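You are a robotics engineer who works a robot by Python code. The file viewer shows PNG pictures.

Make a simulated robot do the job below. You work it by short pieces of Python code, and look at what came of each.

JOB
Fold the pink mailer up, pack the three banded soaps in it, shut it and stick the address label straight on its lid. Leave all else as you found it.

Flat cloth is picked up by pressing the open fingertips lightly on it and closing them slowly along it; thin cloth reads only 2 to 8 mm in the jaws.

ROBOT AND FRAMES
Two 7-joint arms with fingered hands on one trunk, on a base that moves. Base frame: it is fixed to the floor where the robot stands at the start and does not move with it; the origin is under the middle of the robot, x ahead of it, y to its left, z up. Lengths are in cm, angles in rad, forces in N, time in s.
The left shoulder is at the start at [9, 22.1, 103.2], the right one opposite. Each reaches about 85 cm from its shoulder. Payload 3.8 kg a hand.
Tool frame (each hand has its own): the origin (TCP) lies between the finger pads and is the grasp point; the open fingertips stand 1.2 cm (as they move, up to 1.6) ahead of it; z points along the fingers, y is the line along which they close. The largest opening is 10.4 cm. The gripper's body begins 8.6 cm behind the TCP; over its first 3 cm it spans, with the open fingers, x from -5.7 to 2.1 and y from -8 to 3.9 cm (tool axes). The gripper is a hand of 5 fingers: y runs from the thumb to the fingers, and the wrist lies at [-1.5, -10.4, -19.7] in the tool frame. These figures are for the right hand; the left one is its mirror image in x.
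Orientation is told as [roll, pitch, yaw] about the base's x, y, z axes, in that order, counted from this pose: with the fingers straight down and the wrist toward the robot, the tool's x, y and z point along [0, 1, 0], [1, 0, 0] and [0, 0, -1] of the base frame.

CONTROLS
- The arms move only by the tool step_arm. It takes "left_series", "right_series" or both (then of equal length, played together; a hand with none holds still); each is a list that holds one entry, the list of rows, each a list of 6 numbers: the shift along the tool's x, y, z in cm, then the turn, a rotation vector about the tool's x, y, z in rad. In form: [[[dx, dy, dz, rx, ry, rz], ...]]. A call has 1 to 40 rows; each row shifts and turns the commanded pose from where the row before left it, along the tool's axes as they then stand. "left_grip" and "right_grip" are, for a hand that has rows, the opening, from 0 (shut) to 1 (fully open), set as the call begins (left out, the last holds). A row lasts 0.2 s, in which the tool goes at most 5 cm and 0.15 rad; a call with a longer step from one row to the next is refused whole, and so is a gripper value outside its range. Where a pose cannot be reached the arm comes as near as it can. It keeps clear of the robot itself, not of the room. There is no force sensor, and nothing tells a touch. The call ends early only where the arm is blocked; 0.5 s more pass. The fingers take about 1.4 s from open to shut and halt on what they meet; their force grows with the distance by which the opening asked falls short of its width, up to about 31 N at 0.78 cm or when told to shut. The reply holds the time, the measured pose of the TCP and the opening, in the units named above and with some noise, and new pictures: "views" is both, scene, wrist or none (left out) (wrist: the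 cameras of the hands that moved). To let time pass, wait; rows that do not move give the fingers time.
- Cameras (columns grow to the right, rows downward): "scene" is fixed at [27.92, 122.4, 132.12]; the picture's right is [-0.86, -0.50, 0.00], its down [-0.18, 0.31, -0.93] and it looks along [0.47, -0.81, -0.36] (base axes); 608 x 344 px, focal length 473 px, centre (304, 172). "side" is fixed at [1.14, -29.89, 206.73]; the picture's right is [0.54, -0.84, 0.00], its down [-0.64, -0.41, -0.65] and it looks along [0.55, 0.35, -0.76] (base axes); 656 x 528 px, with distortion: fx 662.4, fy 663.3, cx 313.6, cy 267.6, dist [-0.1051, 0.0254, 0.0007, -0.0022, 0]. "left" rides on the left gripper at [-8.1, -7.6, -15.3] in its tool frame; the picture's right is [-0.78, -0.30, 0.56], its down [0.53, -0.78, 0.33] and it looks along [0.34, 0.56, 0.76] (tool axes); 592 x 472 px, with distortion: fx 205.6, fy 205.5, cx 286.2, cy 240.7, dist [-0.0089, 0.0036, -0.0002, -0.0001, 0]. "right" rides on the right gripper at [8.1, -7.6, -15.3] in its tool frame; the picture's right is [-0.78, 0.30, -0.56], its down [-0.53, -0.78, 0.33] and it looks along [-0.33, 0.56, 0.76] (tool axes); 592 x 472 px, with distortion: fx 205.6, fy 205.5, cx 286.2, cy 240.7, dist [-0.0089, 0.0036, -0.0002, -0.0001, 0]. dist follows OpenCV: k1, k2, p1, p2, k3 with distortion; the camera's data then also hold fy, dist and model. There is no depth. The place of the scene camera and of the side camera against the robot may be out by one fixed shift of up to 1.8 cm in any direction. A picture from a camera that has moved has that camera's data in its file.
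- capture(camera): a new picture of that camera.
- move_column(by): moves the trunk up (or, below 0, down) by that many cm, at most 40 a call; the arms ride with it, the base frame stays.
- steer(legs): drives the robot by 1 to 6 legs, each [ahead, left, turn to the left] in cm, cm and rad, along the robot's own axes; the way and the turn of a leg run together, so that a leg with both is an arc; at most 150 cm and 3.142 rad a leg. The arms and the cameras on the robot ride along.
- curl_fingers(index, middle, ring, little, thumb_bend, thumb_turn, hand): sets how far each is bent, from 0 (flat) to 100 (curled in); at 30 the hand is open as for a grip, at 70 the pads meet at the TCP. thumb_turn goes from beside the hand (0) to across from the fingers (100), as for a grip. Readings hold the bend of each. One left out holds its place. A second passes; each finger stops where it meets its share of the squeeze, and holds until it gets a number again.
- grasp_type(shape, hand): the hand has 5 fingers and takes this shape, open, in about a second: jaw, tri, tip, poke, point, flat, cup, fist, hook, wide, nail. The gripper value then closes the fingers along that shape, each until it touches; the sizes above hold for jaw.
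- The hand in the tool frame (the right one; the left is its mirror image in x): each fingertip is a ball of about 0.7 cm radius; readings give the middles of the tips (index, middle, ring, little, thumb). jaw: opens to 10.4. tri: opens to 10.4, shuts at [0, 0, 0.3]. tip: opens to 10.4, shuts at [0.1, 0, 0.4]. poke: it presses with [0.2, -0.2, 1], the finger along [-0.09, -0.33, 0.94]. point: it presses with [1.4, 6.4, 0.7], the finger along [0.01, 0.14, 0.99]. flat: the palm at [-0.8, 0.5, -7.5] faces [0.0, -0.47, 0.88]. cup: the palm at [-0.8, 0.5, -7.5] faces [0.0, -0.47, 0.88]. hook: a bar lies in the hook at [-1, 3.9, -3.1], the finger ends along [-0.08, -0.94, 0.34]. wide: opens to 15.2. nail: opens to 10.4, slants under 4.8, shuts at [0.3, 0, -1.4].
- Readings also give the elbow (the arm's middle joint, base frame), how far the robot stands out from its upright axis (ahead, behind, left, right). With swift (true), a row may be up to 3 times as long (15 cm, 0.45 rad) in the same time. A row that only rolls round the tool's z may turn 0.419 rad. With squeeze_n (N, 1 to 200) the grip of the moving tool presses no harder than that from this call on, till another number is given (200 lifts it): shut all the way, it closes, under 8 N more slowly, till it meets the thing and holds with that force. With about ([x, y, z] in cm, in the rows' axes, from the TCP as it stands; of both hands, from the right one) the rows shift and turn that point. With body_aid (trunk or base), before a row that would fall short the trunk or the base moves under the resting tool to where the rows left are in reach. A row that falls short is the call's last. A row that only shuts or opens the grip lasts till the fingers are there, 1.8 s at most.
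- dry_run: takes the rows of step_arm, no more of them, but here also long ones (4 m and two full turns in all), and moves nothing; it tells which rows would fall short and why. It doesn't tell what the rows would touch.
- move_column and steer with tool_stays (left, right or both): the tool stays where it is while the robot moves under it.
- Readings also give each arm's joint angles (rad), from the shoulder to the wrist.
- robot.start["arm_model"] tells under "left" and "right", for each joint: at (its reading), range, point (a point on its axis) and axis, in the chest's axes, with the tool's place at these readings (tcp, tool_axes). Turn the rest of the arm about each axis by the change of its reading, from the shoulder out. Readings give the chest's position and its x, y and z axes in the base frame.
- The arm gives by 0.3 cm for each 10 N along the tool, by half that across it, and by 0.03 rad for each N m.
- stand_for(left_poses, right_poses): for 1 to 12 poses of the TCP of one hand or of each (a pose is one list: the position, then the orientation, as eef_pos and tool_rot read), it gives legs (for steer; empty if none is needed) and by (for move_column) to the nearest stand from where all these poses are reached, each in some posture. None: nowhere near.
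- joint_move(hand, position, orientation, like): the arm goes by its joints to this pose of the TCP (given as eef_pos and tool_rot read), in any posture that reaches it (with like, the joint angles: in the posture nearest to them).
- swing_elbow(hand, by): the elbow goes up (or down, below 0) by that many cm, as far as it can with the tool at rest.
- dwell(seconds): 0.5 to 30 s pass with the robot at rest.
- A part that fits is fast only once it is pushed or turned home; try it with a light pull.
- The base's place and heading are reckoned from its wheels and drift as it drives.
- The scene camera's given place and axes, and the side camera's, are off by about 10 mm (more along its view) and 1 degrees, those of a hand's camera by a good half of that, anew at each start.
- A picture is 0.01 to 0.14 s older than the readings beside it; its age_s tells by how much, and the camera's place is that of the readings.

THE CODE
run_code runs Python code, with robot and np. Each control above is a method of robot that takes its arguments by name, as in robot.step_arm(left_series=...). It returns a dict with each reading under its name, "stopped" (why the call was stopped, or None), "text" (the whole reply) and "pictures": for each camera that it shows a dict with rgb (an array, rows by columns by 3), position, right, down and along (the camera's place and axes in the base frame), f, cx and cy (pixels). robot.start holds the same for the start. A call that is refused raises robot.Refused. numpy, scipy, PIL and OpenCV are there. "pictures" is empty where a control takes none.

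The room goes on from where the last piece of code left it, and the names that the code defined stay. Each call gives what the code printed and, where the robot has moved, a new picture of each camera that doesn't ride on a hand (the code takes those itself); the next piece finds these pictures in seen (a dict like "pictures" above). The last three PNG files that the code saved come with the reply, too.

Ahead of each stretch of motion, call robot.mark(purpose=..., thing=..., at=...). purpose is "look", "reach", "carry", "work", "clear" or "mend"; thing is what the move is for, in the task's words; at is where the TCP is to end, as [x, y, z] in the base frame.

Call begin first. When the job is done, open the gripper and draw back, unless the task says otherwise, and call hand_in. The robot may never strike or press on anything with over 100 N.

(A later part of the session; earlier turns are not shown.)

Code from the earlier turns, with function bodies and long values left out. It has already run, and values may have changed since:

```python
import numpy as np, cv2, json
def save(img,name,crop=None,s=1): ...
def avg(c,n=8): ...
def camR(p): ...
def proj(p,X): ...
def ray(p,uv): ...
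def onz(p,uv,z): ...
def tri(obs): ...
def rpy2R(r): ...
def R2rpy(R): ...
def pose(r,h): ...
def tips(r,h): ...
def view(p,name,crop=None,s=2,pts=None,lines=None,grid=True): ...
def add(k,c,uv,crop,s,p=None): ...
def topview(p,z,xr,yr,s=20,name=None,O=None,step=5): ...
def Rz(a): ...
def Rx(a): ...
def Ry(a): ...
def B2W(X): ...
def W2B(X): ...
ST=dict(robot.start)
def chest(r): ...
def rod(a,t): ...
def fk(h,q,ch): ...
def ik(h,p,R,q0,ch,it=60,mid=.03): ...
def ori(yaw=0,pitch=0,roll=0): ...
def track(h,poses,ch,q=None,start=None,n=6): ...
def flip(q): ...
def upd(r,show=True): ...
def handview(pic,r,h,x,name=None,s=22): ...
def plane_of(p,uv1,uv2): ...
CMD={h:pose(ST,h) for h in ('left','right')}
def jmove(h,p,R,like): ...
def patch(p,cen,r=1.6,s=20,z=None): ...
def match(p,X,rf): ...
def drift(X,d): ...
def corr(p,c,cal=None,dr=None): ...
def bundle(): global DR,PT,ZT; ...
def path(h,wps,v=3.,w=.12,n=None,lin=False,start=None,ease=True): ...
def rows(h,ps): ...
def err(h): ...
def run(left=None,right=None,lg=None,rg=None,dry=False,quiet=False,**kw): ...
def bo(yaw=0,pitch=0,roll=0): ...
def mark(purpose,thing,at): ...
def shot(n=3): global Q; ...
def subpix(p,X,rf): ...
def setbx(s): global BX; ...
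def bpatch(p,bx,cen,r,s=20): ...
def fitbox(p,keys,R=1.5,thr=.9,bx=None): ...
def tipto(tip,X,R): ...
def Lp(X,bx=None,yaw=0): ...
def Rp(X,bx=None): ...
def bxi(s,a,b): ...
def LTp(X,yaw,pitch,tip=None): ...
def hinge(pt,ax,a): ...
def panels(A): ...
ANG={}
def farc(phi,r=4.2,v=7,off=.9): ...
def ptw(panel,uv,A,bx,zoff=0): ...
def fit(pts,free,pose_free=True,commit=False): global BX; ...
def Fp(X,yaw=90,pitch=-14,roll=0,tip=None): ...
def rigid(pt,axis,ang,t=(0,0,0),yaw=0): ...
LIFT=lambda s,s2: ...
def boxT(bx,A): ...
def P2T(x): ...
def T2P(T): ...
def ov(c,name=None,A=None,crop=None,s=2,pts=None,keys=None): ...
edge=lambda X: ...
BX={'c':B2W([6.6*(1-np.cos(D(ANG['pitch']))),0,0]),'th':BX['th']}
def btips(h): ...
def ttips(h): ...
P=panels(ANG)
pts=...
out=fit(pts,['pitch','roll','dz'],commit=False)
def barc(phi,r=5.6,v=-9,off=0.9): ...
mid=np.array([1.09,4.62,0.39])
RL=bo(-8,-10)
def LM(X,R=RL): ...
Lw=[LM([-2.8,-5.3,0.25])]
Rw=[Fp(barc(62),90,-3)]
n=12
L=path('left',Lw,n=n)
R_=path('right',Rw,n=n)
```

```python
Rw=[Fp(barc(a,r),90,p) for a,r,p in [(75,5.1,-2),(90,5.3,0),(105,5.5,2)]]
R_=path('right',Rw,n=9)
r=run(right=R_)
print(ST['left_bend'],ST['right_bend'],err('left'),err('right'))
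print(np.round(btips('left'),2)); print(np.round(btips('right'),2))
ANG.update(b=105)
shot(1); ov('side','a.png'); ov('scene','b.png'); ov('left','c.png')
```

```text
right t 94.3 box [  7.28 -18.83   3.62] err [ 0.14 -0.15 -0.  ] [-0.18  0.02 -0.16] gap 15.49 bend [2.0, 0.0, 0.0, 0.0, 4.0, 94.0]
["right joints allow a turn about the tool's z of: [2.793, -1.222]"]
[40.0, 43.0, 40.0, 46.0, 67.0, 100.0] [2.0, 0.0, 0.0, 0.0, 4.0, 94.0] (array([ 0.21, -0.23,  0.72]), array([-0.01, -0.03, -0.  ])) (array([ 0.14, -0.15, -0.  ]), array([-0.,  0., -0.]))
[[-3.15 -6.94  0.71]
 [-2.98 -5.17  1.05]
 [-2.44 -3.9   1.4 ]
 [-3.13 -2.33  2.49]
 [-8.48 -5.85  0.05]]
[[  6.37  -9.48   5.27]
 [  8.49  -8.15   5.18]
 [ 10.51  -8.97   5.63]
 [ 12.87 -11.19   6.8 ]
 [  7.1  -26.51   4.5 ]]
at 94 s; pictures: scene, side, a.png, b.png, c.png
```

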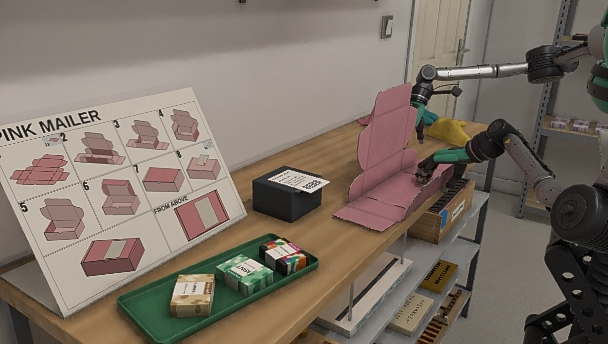

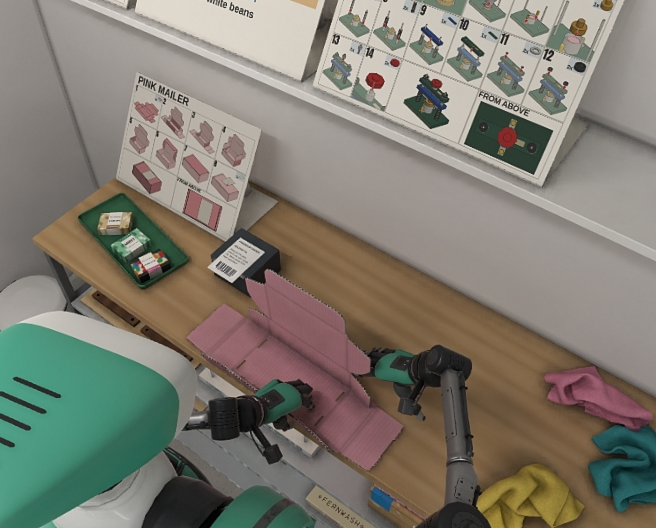

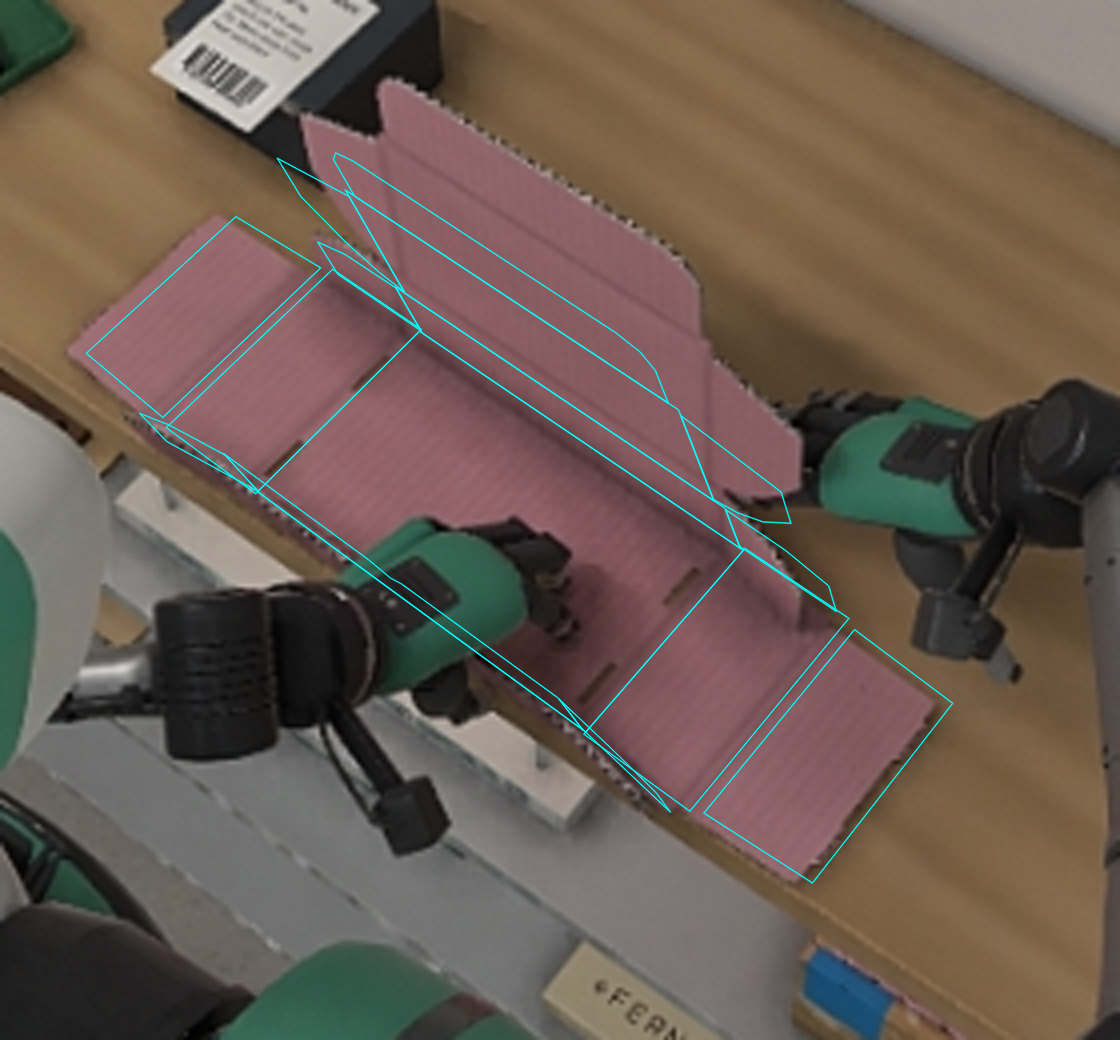

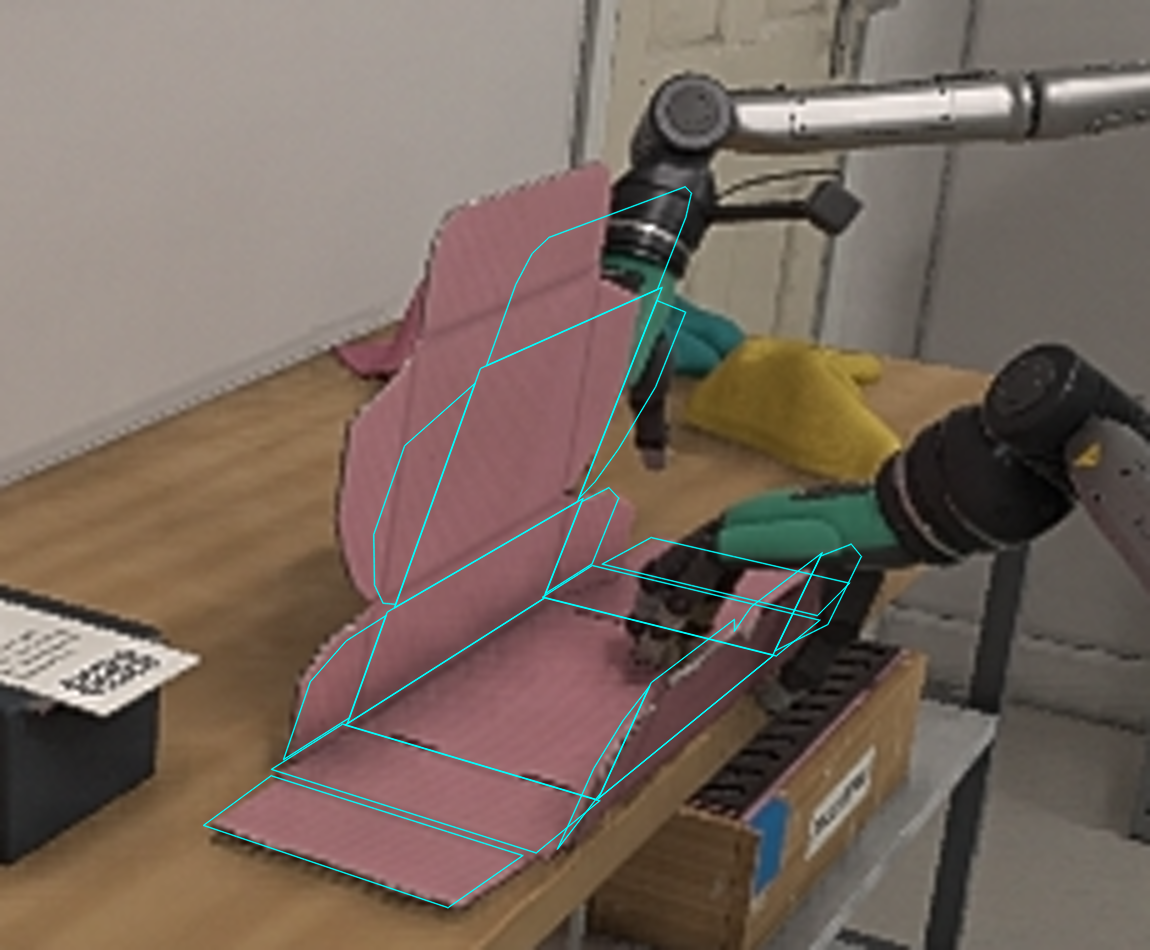

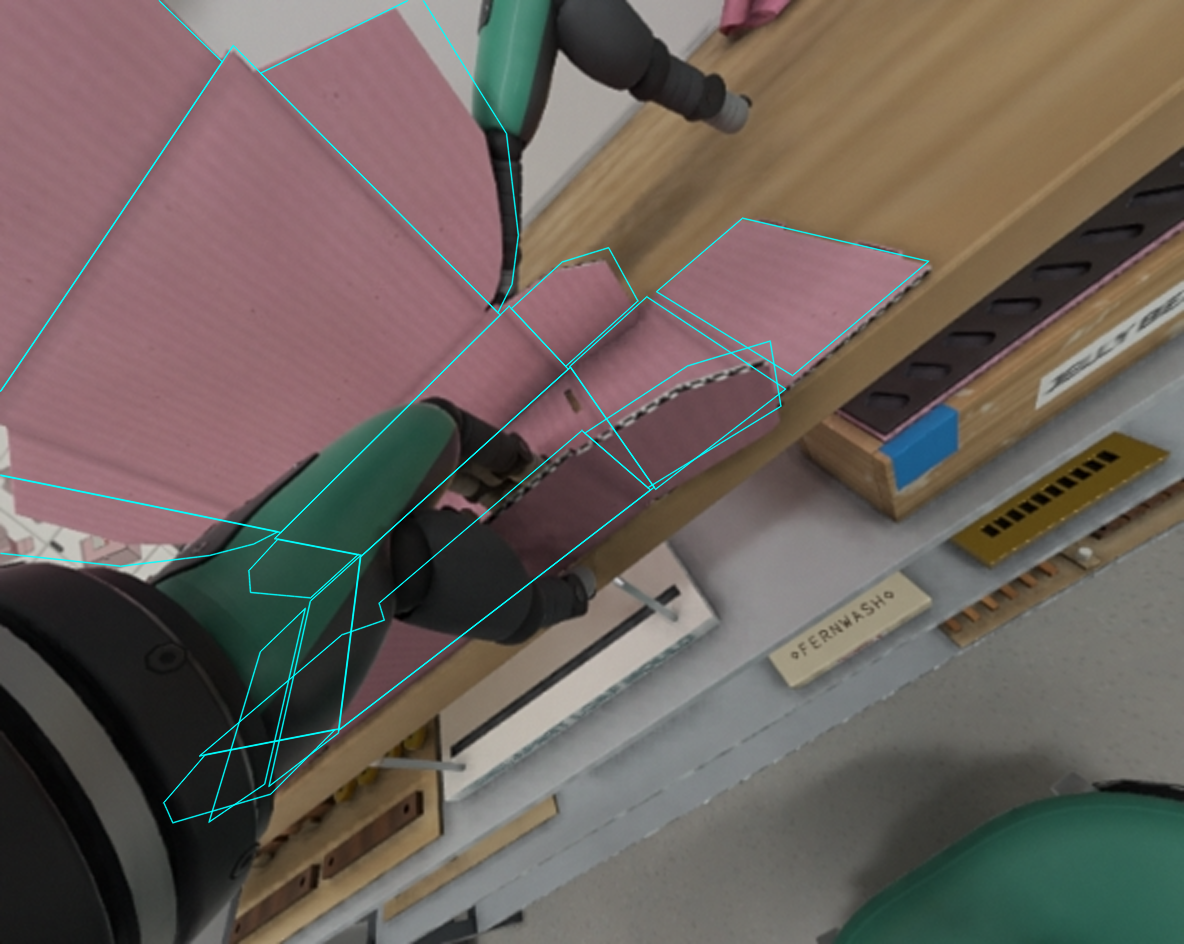

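```python
pts=[('side','floor',(3.5,10.67),(372,373)),('side','floor',(-3.5,10.67),(284,459)),('side','floor',(3.5,-10.67),(681,586)),('side','floor',(-3.5,-10.67),(598,683)),
('side','iL',(6.05,24.75),(216,214)),('side','iL',(-6.05,24.75),(68,353)),('side','iR',(6.05,-24.75),(935,704)),('side','iR',(-6.05,-24.75),(797,882)),
('side','lid',(25.95,10.3),(380,138)),('side','lid',(25.95,-10.3),(711,343))]
fit(pts,['b'],commit=True); print(BX,ANG['b'])
print(np.round(btips('left'),2)); print(np.round(btips('right'),2))
Rw=[Fp(barc(a,r,v=-9.3,off=0.8),90,p) for a,r,p in [(110,5.6,3),(125,5.6,6),(138,5.6,9)]]
R_=path('right',Rw,n=9)
r=run(right=R_,dry=True)
```

```text
[57.74 14.31 85.96] -6.15 {'b': np.float64(92.9)} res mm [0.2 1.1 0.2 0.5 2.1 1.  0.9 1.3 2.8 0.8]
{'c': array([57.74, 14.31, 85.96]), 'th': np.float64(-0.10729383784220604)} 92.93818082503407
[[-2.57 -7.63  0.71]
 [-2.39 -5.85  1.05]
 [-1.84 -4.59  1.4 ]
 [-2.53 -3.02  2.49]
 [-7.89 -6.52  0.05]]
[[  6.94 -10.2    5.27]
 [  9.07  -8.88   5.18]
 [ 11.09  -9.71   5.63]
 [ 13.44 -11.93   6.8 ]
 [  7.61 -27.24   4.5 ]]
every row is in reach
right fingertips at the last pose, as now bent (base frame): [[59.9, 4.3, 90.1], [62.0, 5.4, 89.9], [64.0, 4.4, 90.4], [66.1, 2.1, 91.9], [58.8, -12.7, 91.4]]
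at 94 s; pictures: scene, side
```

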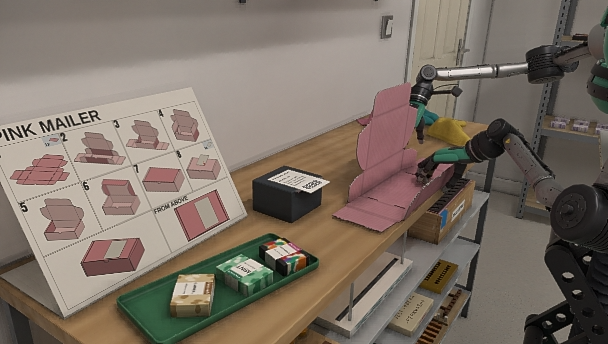

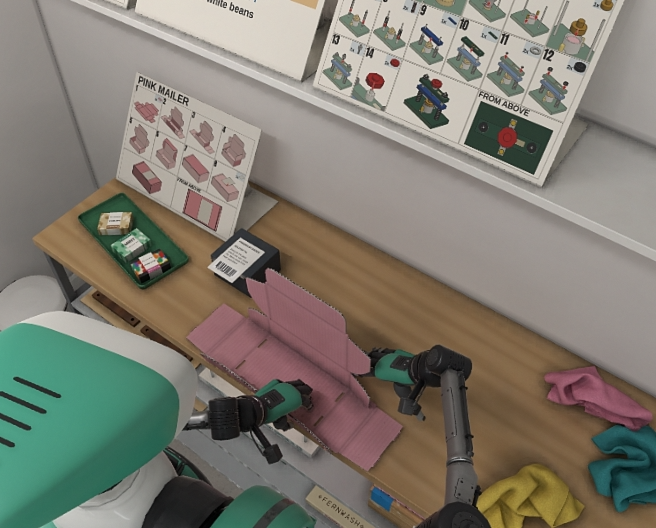

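```python
mark('work','pink mailer: overfold the back wall',B2W([3.8,-18.5,3.5]))
Rw=[Fp(barc(a,r,v=-9.0,off=0.65),90,p) for a,r,p in [(110,5.5,3),(125,5.6,6),(139,5.6,9)]]
R_=path('right',Rw,n=10)
r=run(right=R_)
print(ST['left_bend'],ST['right_bend'],err('left'),err('right'))
print(np.round(btips('left'),2)); print(np.round(btips('right'),2))
ANG.update(b=135)
shot(1); ov('side','a.png'); ov('scene','b.png'); ov('left','c.png')
```

```text
right t 97.0 box [  4.5  -19.1    3.97] err [ 0.6  -0.28  0.53] [ 1.74 -0.45 -2.12] gap 15.81 bend [0.0, 0.0, 0.0, 0.0, 4.0, 94.0]
["right joints allow a turn about the tool's z of: [2.443, -2.269]"]
[42.0, 41.0, 40.0, 46.0, 67.0, 100.0] [0.0, 0.0, 0.0, 0.0, 4.0, 94.0] (array([ 0.14, -0.52,  1.22]), array([-0.01, -0.04, -0.01])) (array([ 0.6 , -0.28,  0.53]), array([ 0.03, -0.01, -0.04]))
[[-2.78 -7.65  1.27]
 [-2.21 -6.35  1.56]
 [-1.87 -4.94  1.98]
 [-2.56 -3.36  3.05]
 [-8.12 -6.71  0.41]]
[[  4.78  -9.35   5.18]
 [  6.04  -8.26   4.61]
 [  8.07  -9.22   5.11]
 [ 10.35 -11.4    6.49]
 [  4.06 -26.66   5.52]]
at 97 s; pictures: scene, side, a.png, b.png, c.png
```

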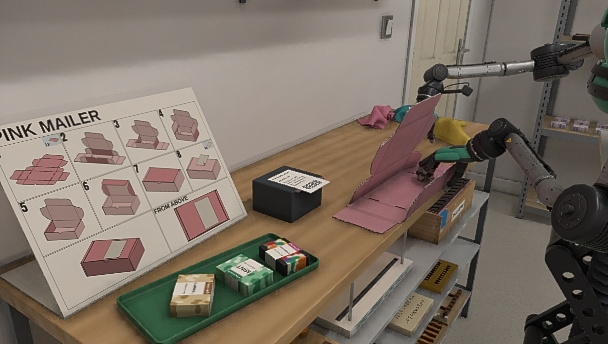

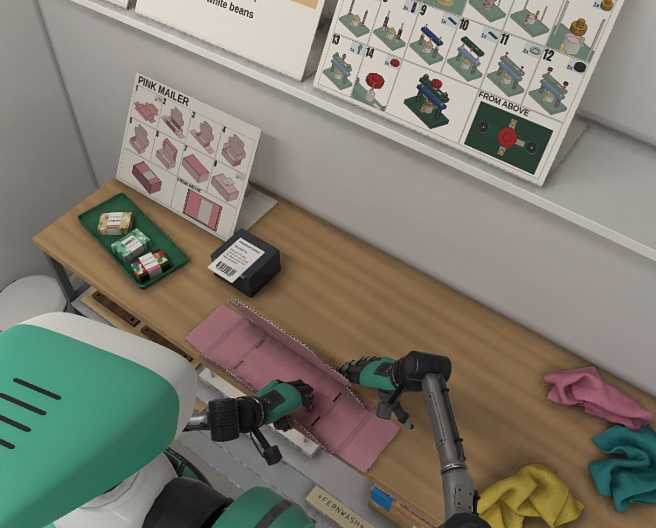

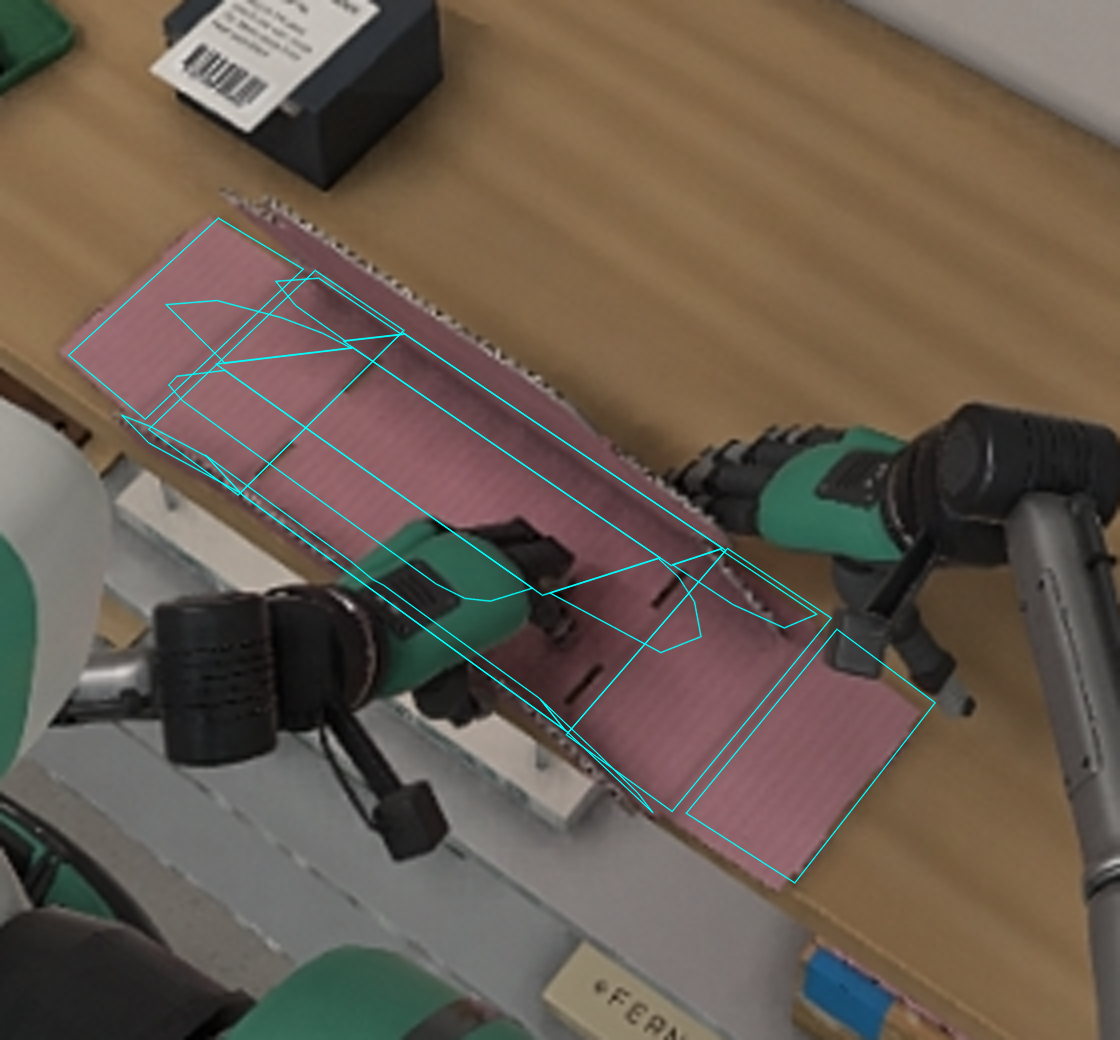

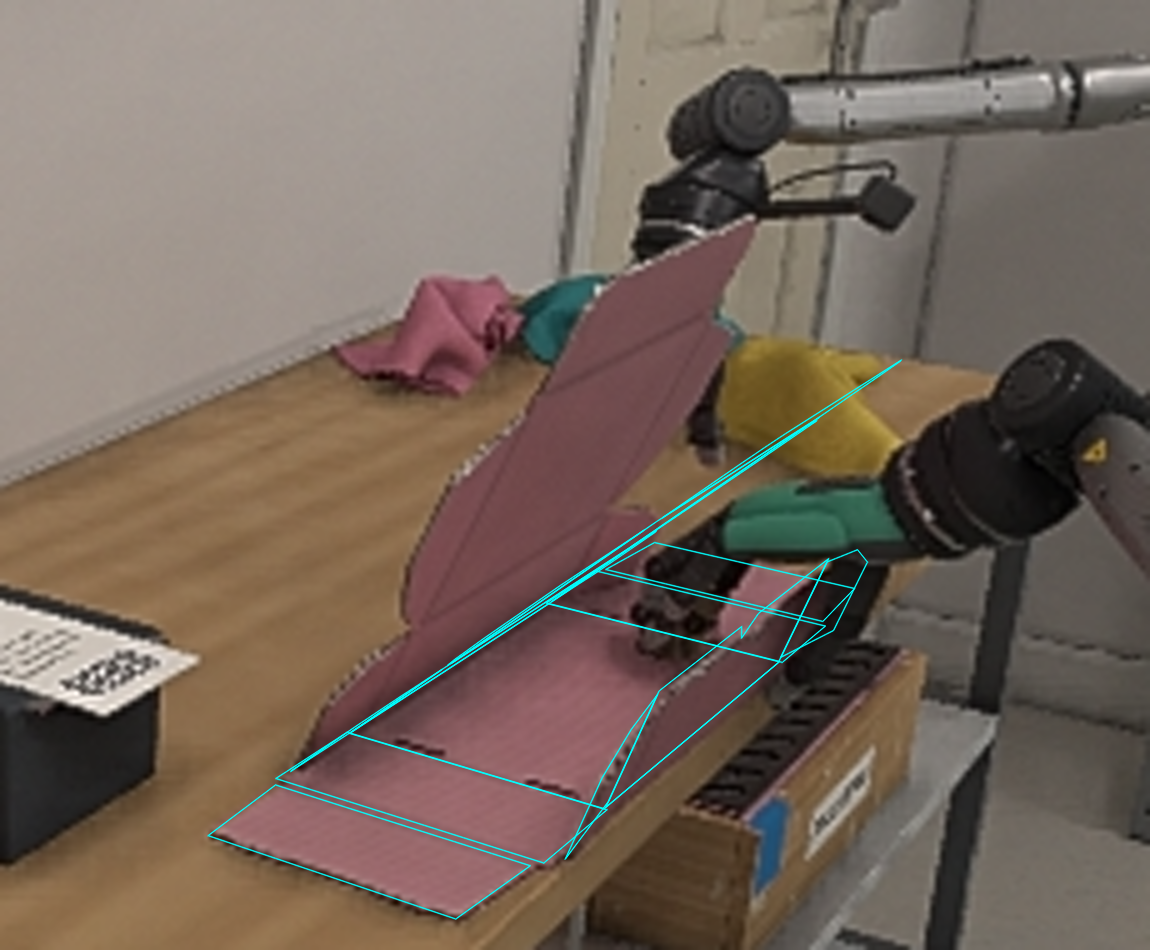

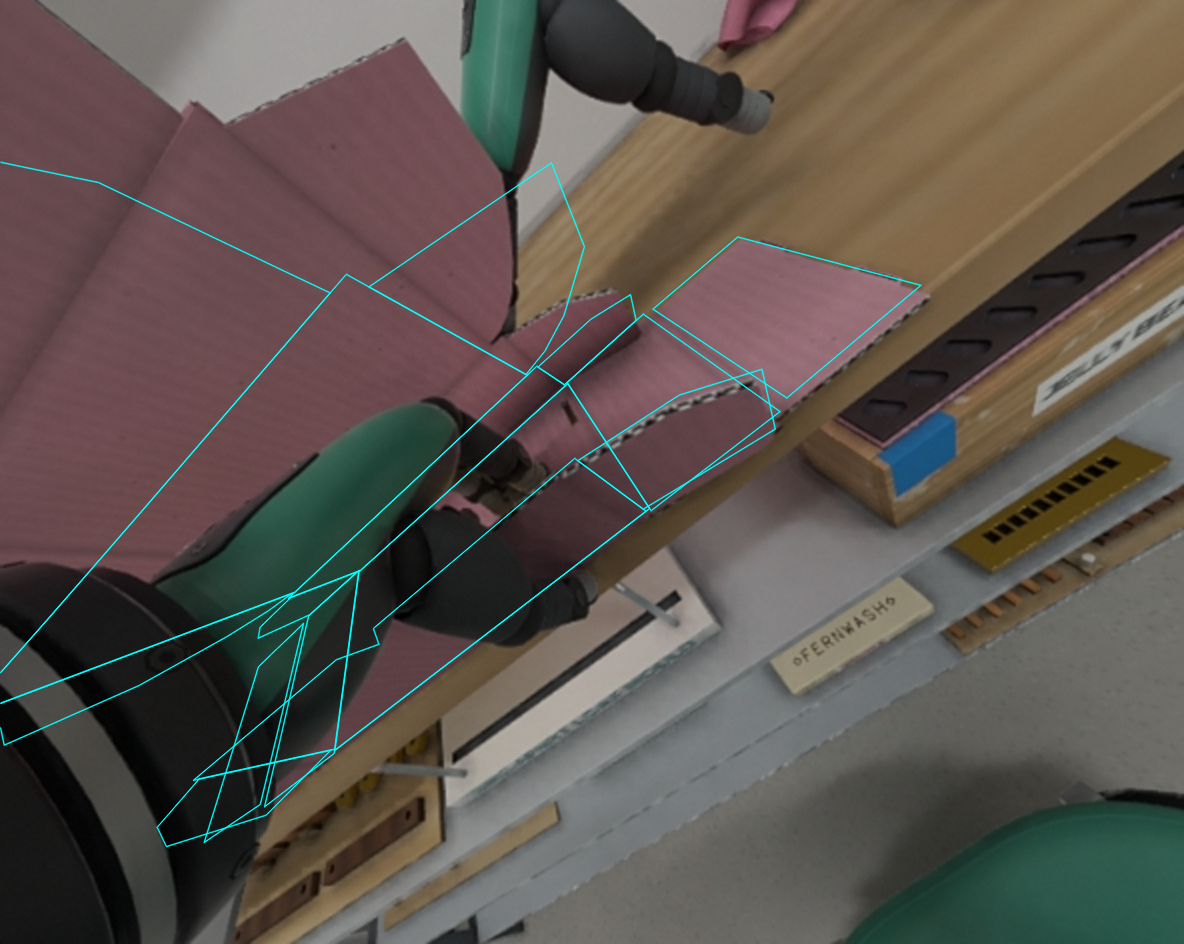

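```python
shot(2)
ANG.update(b=112,ebR=15,dR=20)
ov('right','a.png')
view(Q['left'],'b.png',(230,110,400,260),7)
view(Q['side'],'c.png',(310,360,410,450),11)
print(ST['right_joint angles'],ST['right_elbow'])
```

```text
[0.979, 0.775, -1.162, 1.503, 1.532, -1.129, -0.878] [32.97, -30.6, 115.02]
at 97 s; pictures: a.png, b.png, c.png
```

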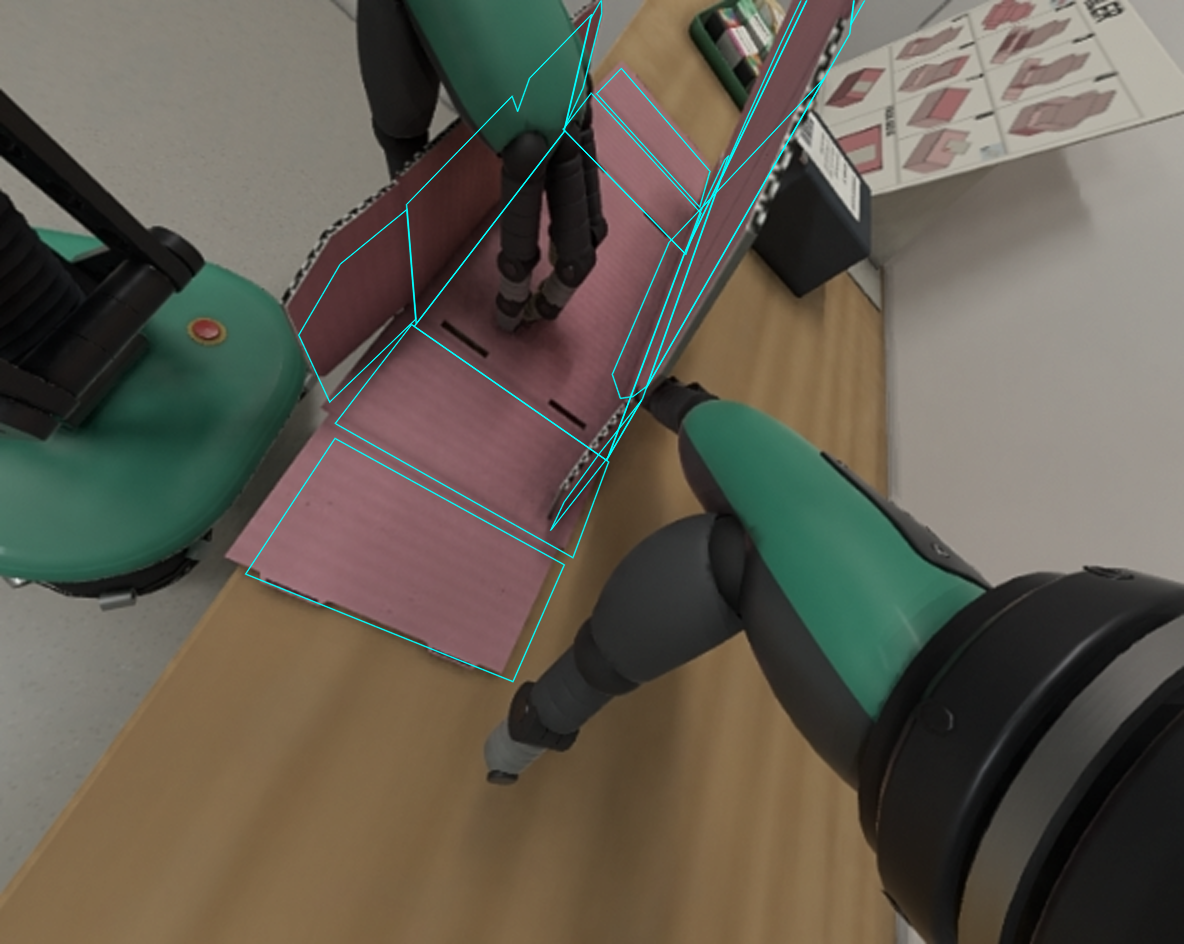

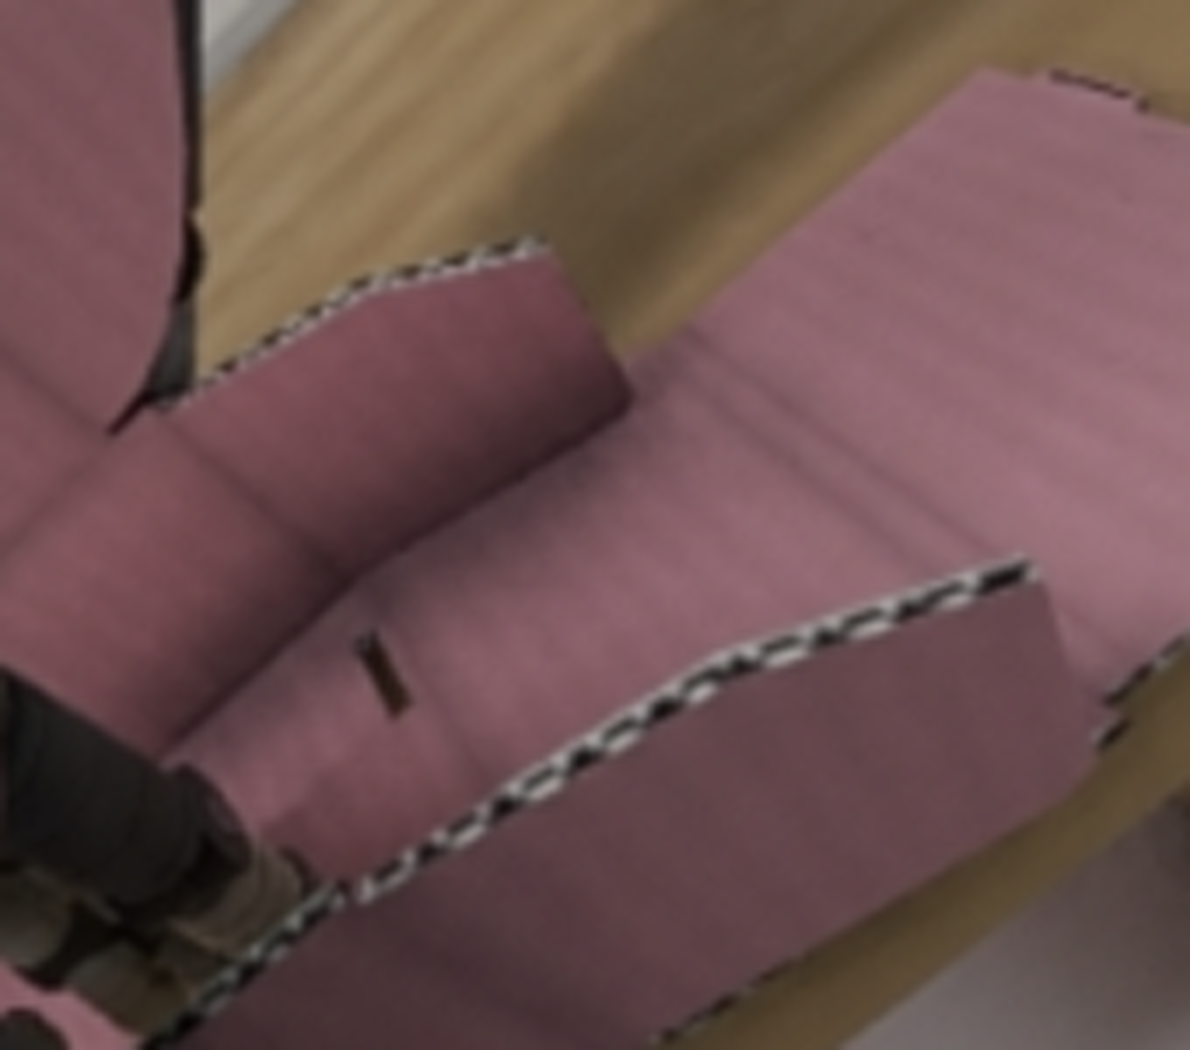

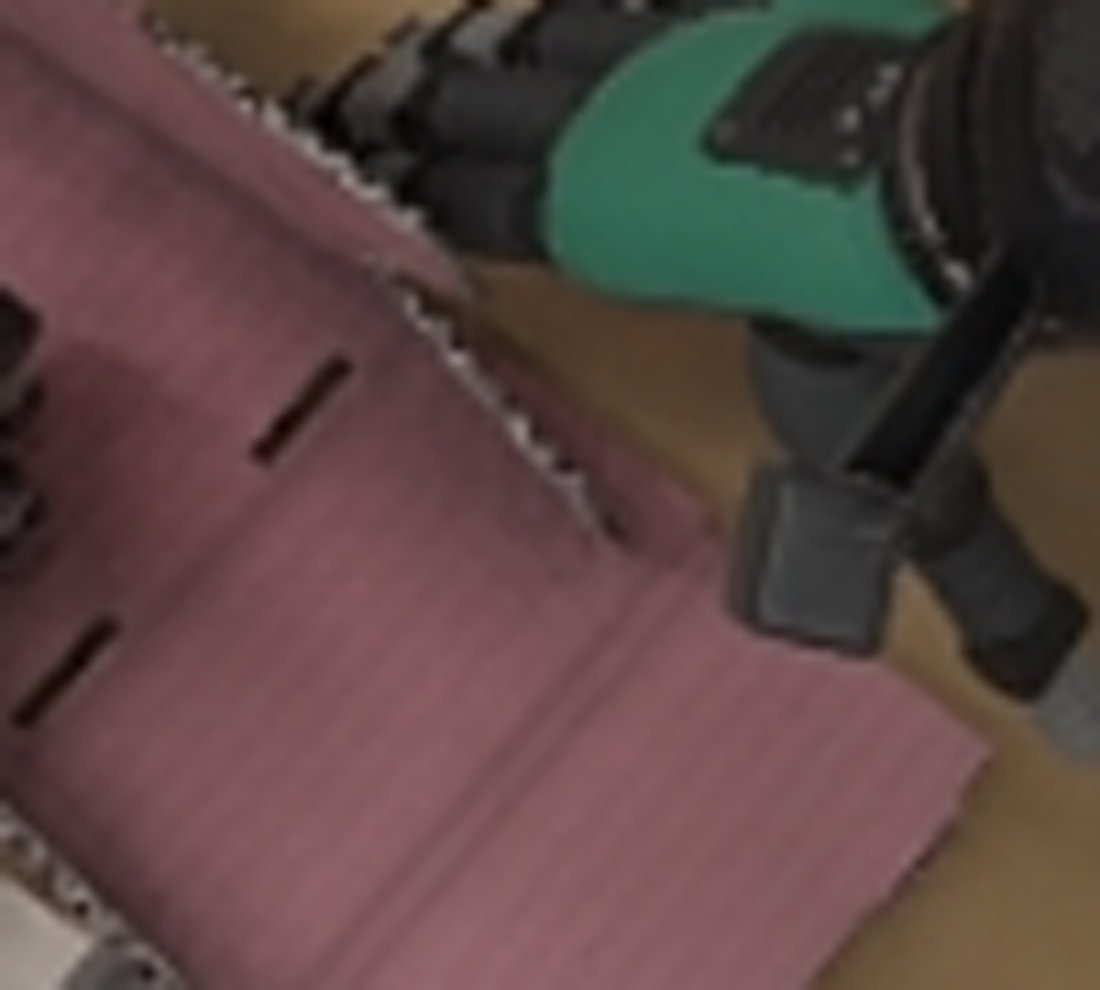

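```python
pL,RL_=CMD['left']
L=path('left',[(pL+np.array([0,0,0.8]),RL_)],n=5)
R_=path('right',[Fp(barc(142,5.6,v=-9.0,off=0.65),90,9)],n=5)
r=run(left=L,right=R_)
print(np.round(btips('left'),2)); print(np.round(btips('right'),2))
ANG.update(b=125)
shot(1); ov('right','a.png'); ov('scene','b.png'); ov('left','c.png')
```

```text
left t 98.5 box [-6.9  -6.53  0.97] err [ 0.02 -0.12  0.34] [-0.25 -0.97 -0.25] gap 4.35 bend [40.0, 40.0, 40.0, 46.0, 67.0, 100.0]
right t 98.5 box [  4.09 -19.07   3.83] err [ 0.4  -0.24  0.6 ] [ 1.29 -0.33 -1.67] gap 15.96 bend [0.0, 0.0, 0.0, 0.0, 4.0, 94.0]
["left joints allow a turn about the tool's z of: [4.363, -1.047]", "right joints allow a turn about the tool's z of: [2.443, -2.269]"]
[[-2.61 -7.16  1.2 ]
 [-2.1  -6.12  1.5 ]
 [-2.03 -4.51  1.78]
 [-2.7  -2.94  2.88]
 [-8.3  -6.34  0.37]]
[[  4.14  -9.25   5.  ]
 [  5.54  -8.22   4.38]
 [  7.57  -9.16   4.89]
 [  9.88 -11.31   6.28]
 [  3.7  -26.63   5.44]]
at 98 s; pictures: scene, side, a.png, b.png, c.png
```

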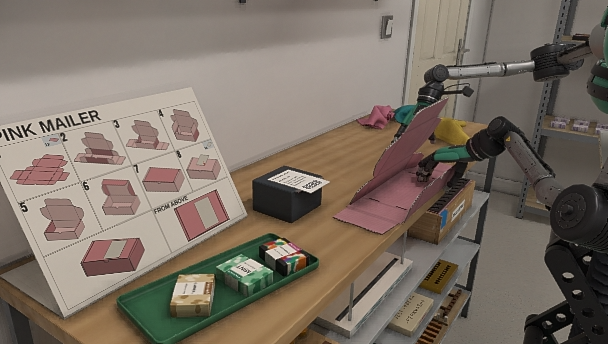

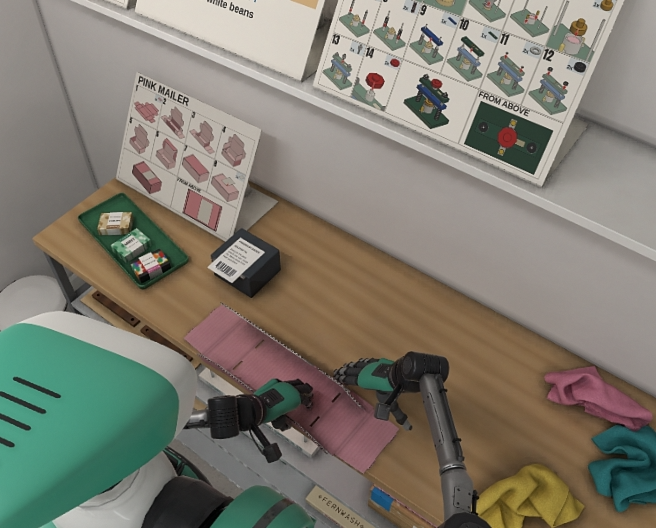

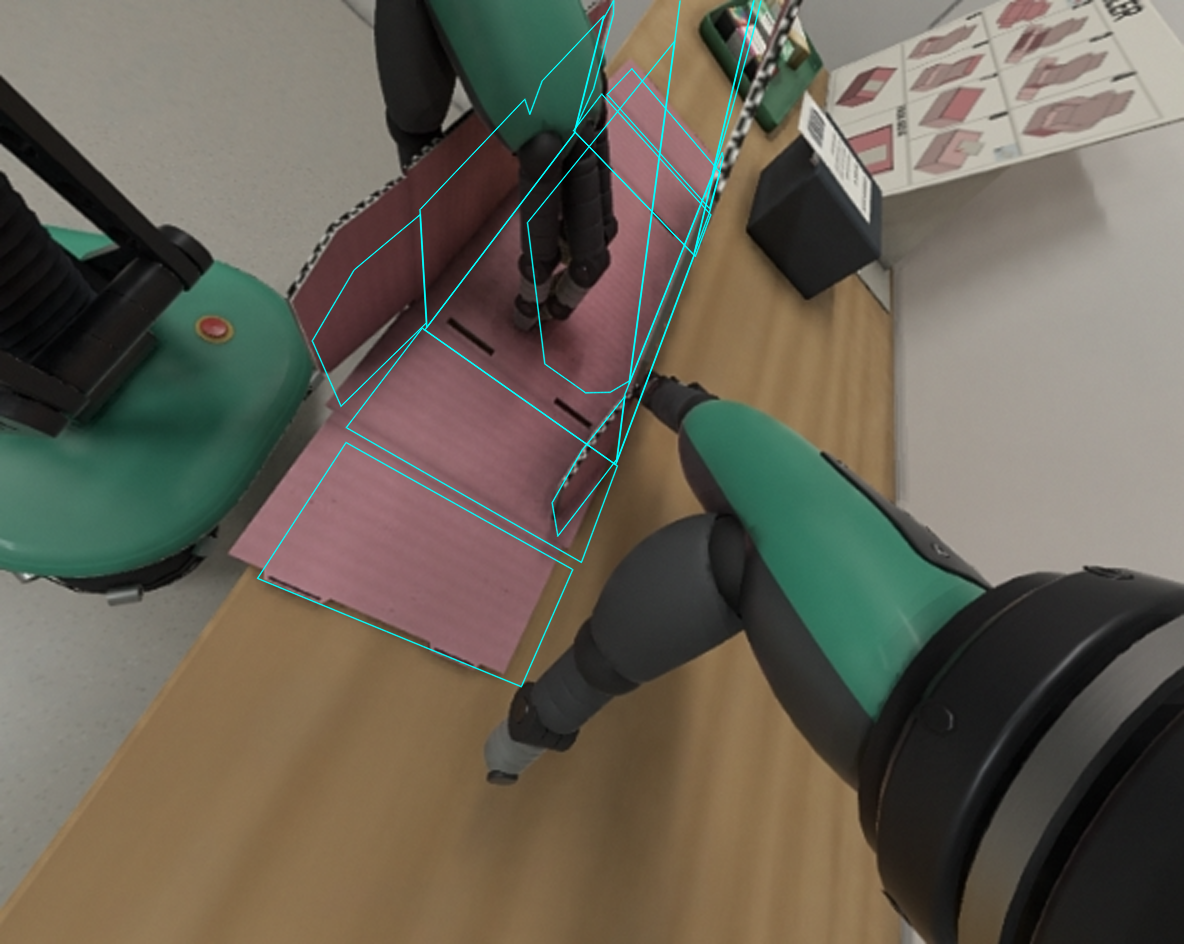

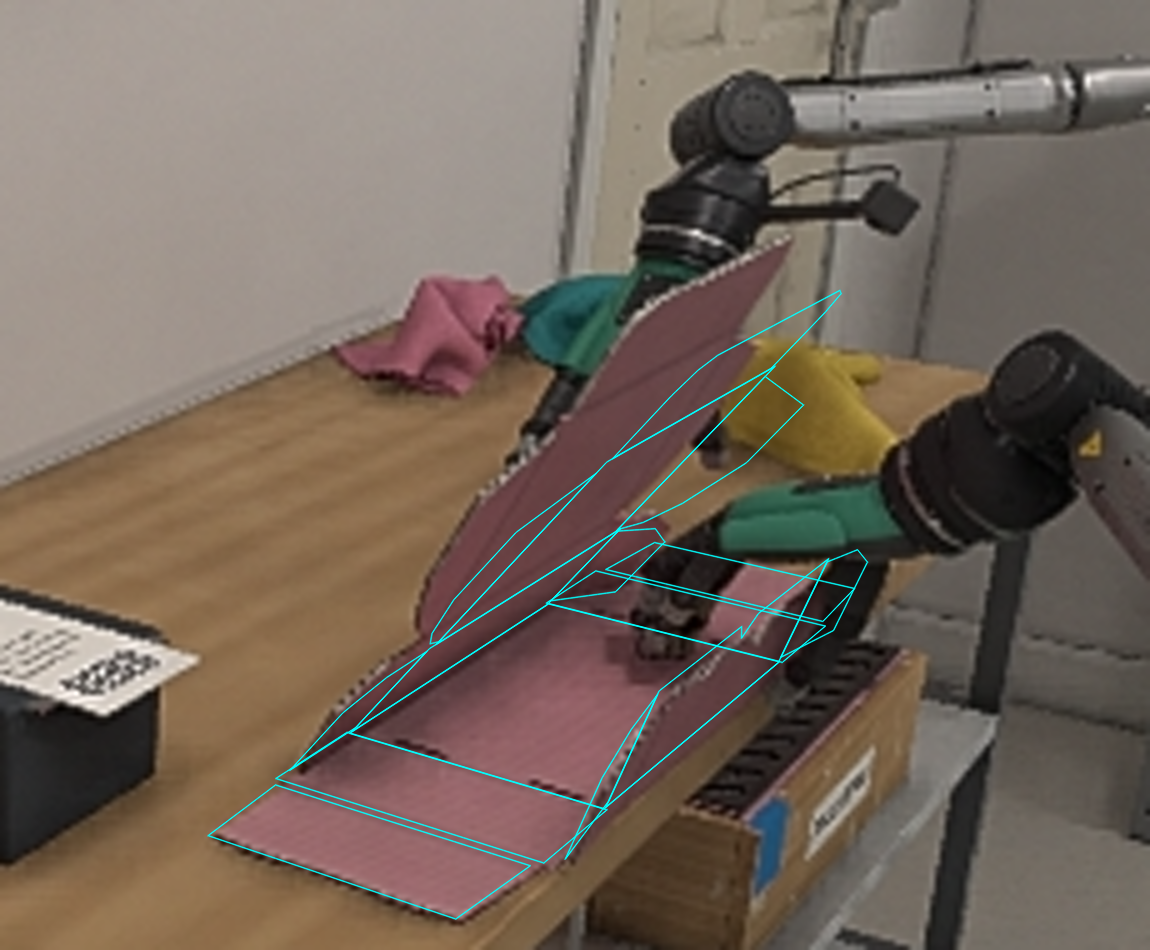

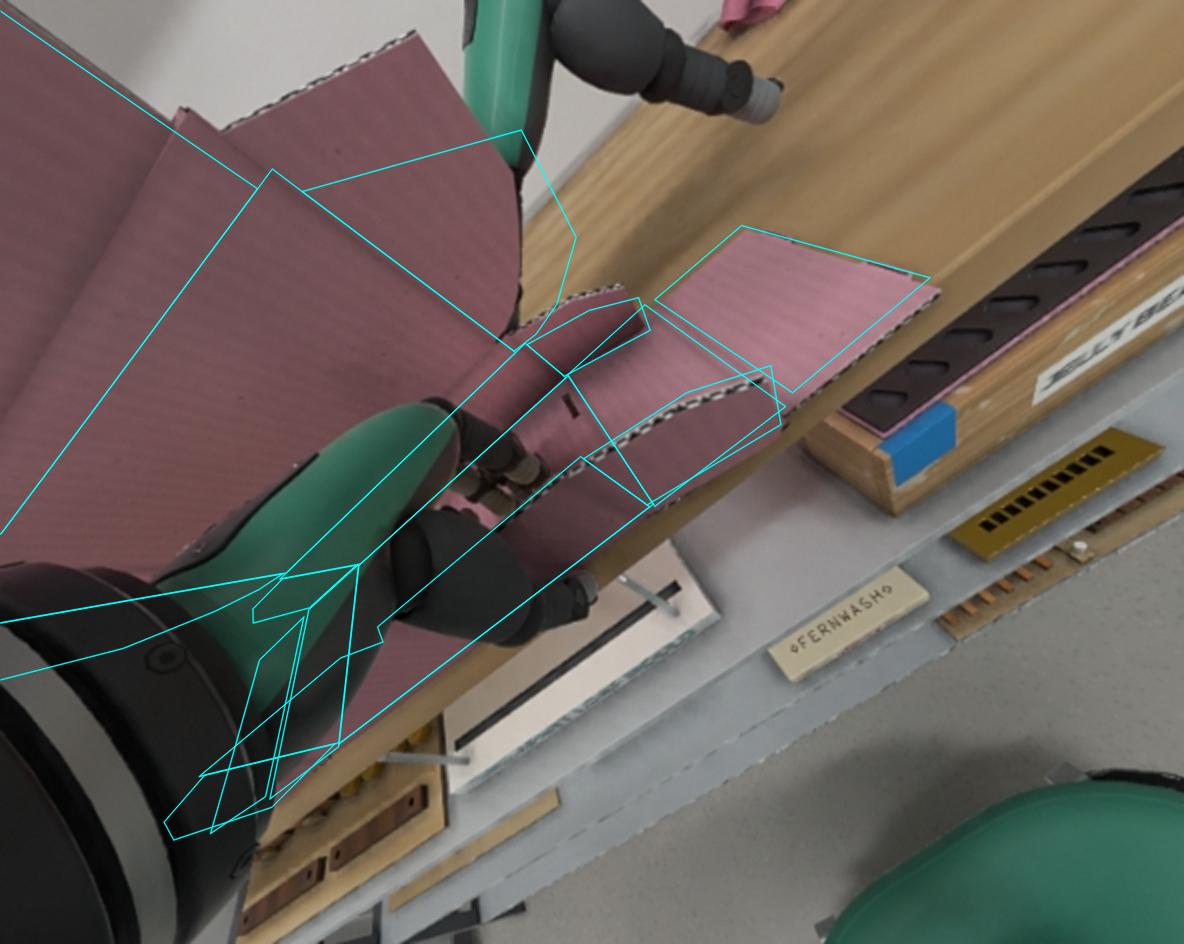

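```python
pts=[('right','floor',(3.5,-10.67),(573,413)),('right','floor',(-3.5,-10.67),(471,336)),('right','iR',(6.05,-24.75),(505,673)),('right','iR',(-6.05,-24.75),(229,553)),
('left','floor',(3.5,-10.67),(571,405)),('left','iR',(6.05,-24.75),(750,232)),('left','iR',(-6.05,-24.75),(942,291)),
('scene','floor',(3.5,10.67),(423,750)),('scene','floor',(-3.5,10.67),(555,790)),('scene','iL',(6.05,24.75),(212,838)),('scene','iL',(-6.05,24.75),(463,922)),
('left','lid',(25.95,-10.3),(187,107)),('left','ebR',(6.95,-17.2),(643,326)),('left','ebR',(11.37,-17.2),(622,287))]
fit(pts,['b','roll','dz','oR','oL','ebR','pitch'],commit=False)
```

```text
[56.96 14.78 85.96] -6.87 {'b': np.float64(117.1), 'roll': np.float64(-0.9), 'dz': np.float64(0.3), 'oR': np.float64(-2.6), 'oL': np.float64(0.9), 'ebR': np.float64(11.9), 'pitch': np.float64(0.7)} res mm [0.7 1.  0.9 1.9 2.5 1.5 2.3 0.9 0.6 0.8 0.4 0.9 1.5 1.6]
at 98 s; pictures: none, as the robot has not moved
```

```python
fit(pts,['b','roll','dz','oR','oL','ebR','pitch'],commit=True)
print(np.round(btips('right')[0],2), np.round(W2B(CMD['right'][0]+CMD['right'][1]@np.array([1.08,9.62,-2.41])),2))
pL,RL_=CMD['left']
L=path('left',[(pL+np.array([0,0,-0.35]),RL_)],n=7)
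W=[barc(130,5.7,v=-9.0,off=0.65)+np.array([-1.3,0,-0.5]), barc(142,5.7,v=-9.0,off=0.65)+np.array([-1.2,0,-0.75])]
print(np.round(W,2))
R_=path('right',[Fp(W[0],90,10),Fp(W[1],90,12)],n=7)
r=run(left=L,right=R_)
print(np.round(btips('left'),2)); print(np.round(btips('right'),2))
ANG.update(b=135,ebR=5)
shot(1); ov('right','a.png'); ov('scene','b.png'); ov('left','c.png')
```

```text
[56.96 14.78 85.96] -6.87 {'b': np.float64(117.1), 'roll': np.float64(-0.9), 'dz': np.float64(0.3), 'oR': np.float64(-2.6), 'oL': np.float64(0.9), 'ebR': np.float64(11.9), 'pitch': np.float64(0.7)} res mm [0.7 1.  0.9 1.9 2.5 1.5 2.3 0.9 0.6 0.8 0.4 0.9 1.5 1.6]
[ 5.09 -9.58  5.  ] [ 3.53 -9.34  4.11]
[[ 2.13 -9.    4.43]
 [ 1.31 -9.    3.42]]
left t 100.4 box [-6.31 -6.95  0.66] err [-0.3  -0.04  0.38] [-0.29 -0.66 -0.1 ] gap 4.65 bend [38.0, 40.0, 40.0, 46.0, 66.0, 100.0]
right t 100.4 box [  2.7  -19.1    3.63] err [ 0.29 -0.22  0.57] [ 1.22 -0.56 -1.52] gap 15.83 bend [0.0, 0.0, 0.0, 0.0, 3.0, 94.0]
["left joints allow a turn about the tool's z of: [4.363, -1.047]", "right joints allow a turn about the tool's z of: [2.269, -2.443]"]
[[-1.81 -7.74  0.94]
 [-1.66 -6.42  1.19]
 [-1.47 -4.86  1.44]
 [-2.16 -3.3   2.54]
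 [-7.81 -6.73 -0.  ]]
[[  2.66  -9.34   4.13]
 [  4.08  -8.34   3.63]
 [  6.16  -9.13   4.17]
 [  8.47 -11.2    5.68]
 [  2.33 -26.55   5.64]]
at 100 s; pictures: scene, side, a.png, b.png, c.png
```

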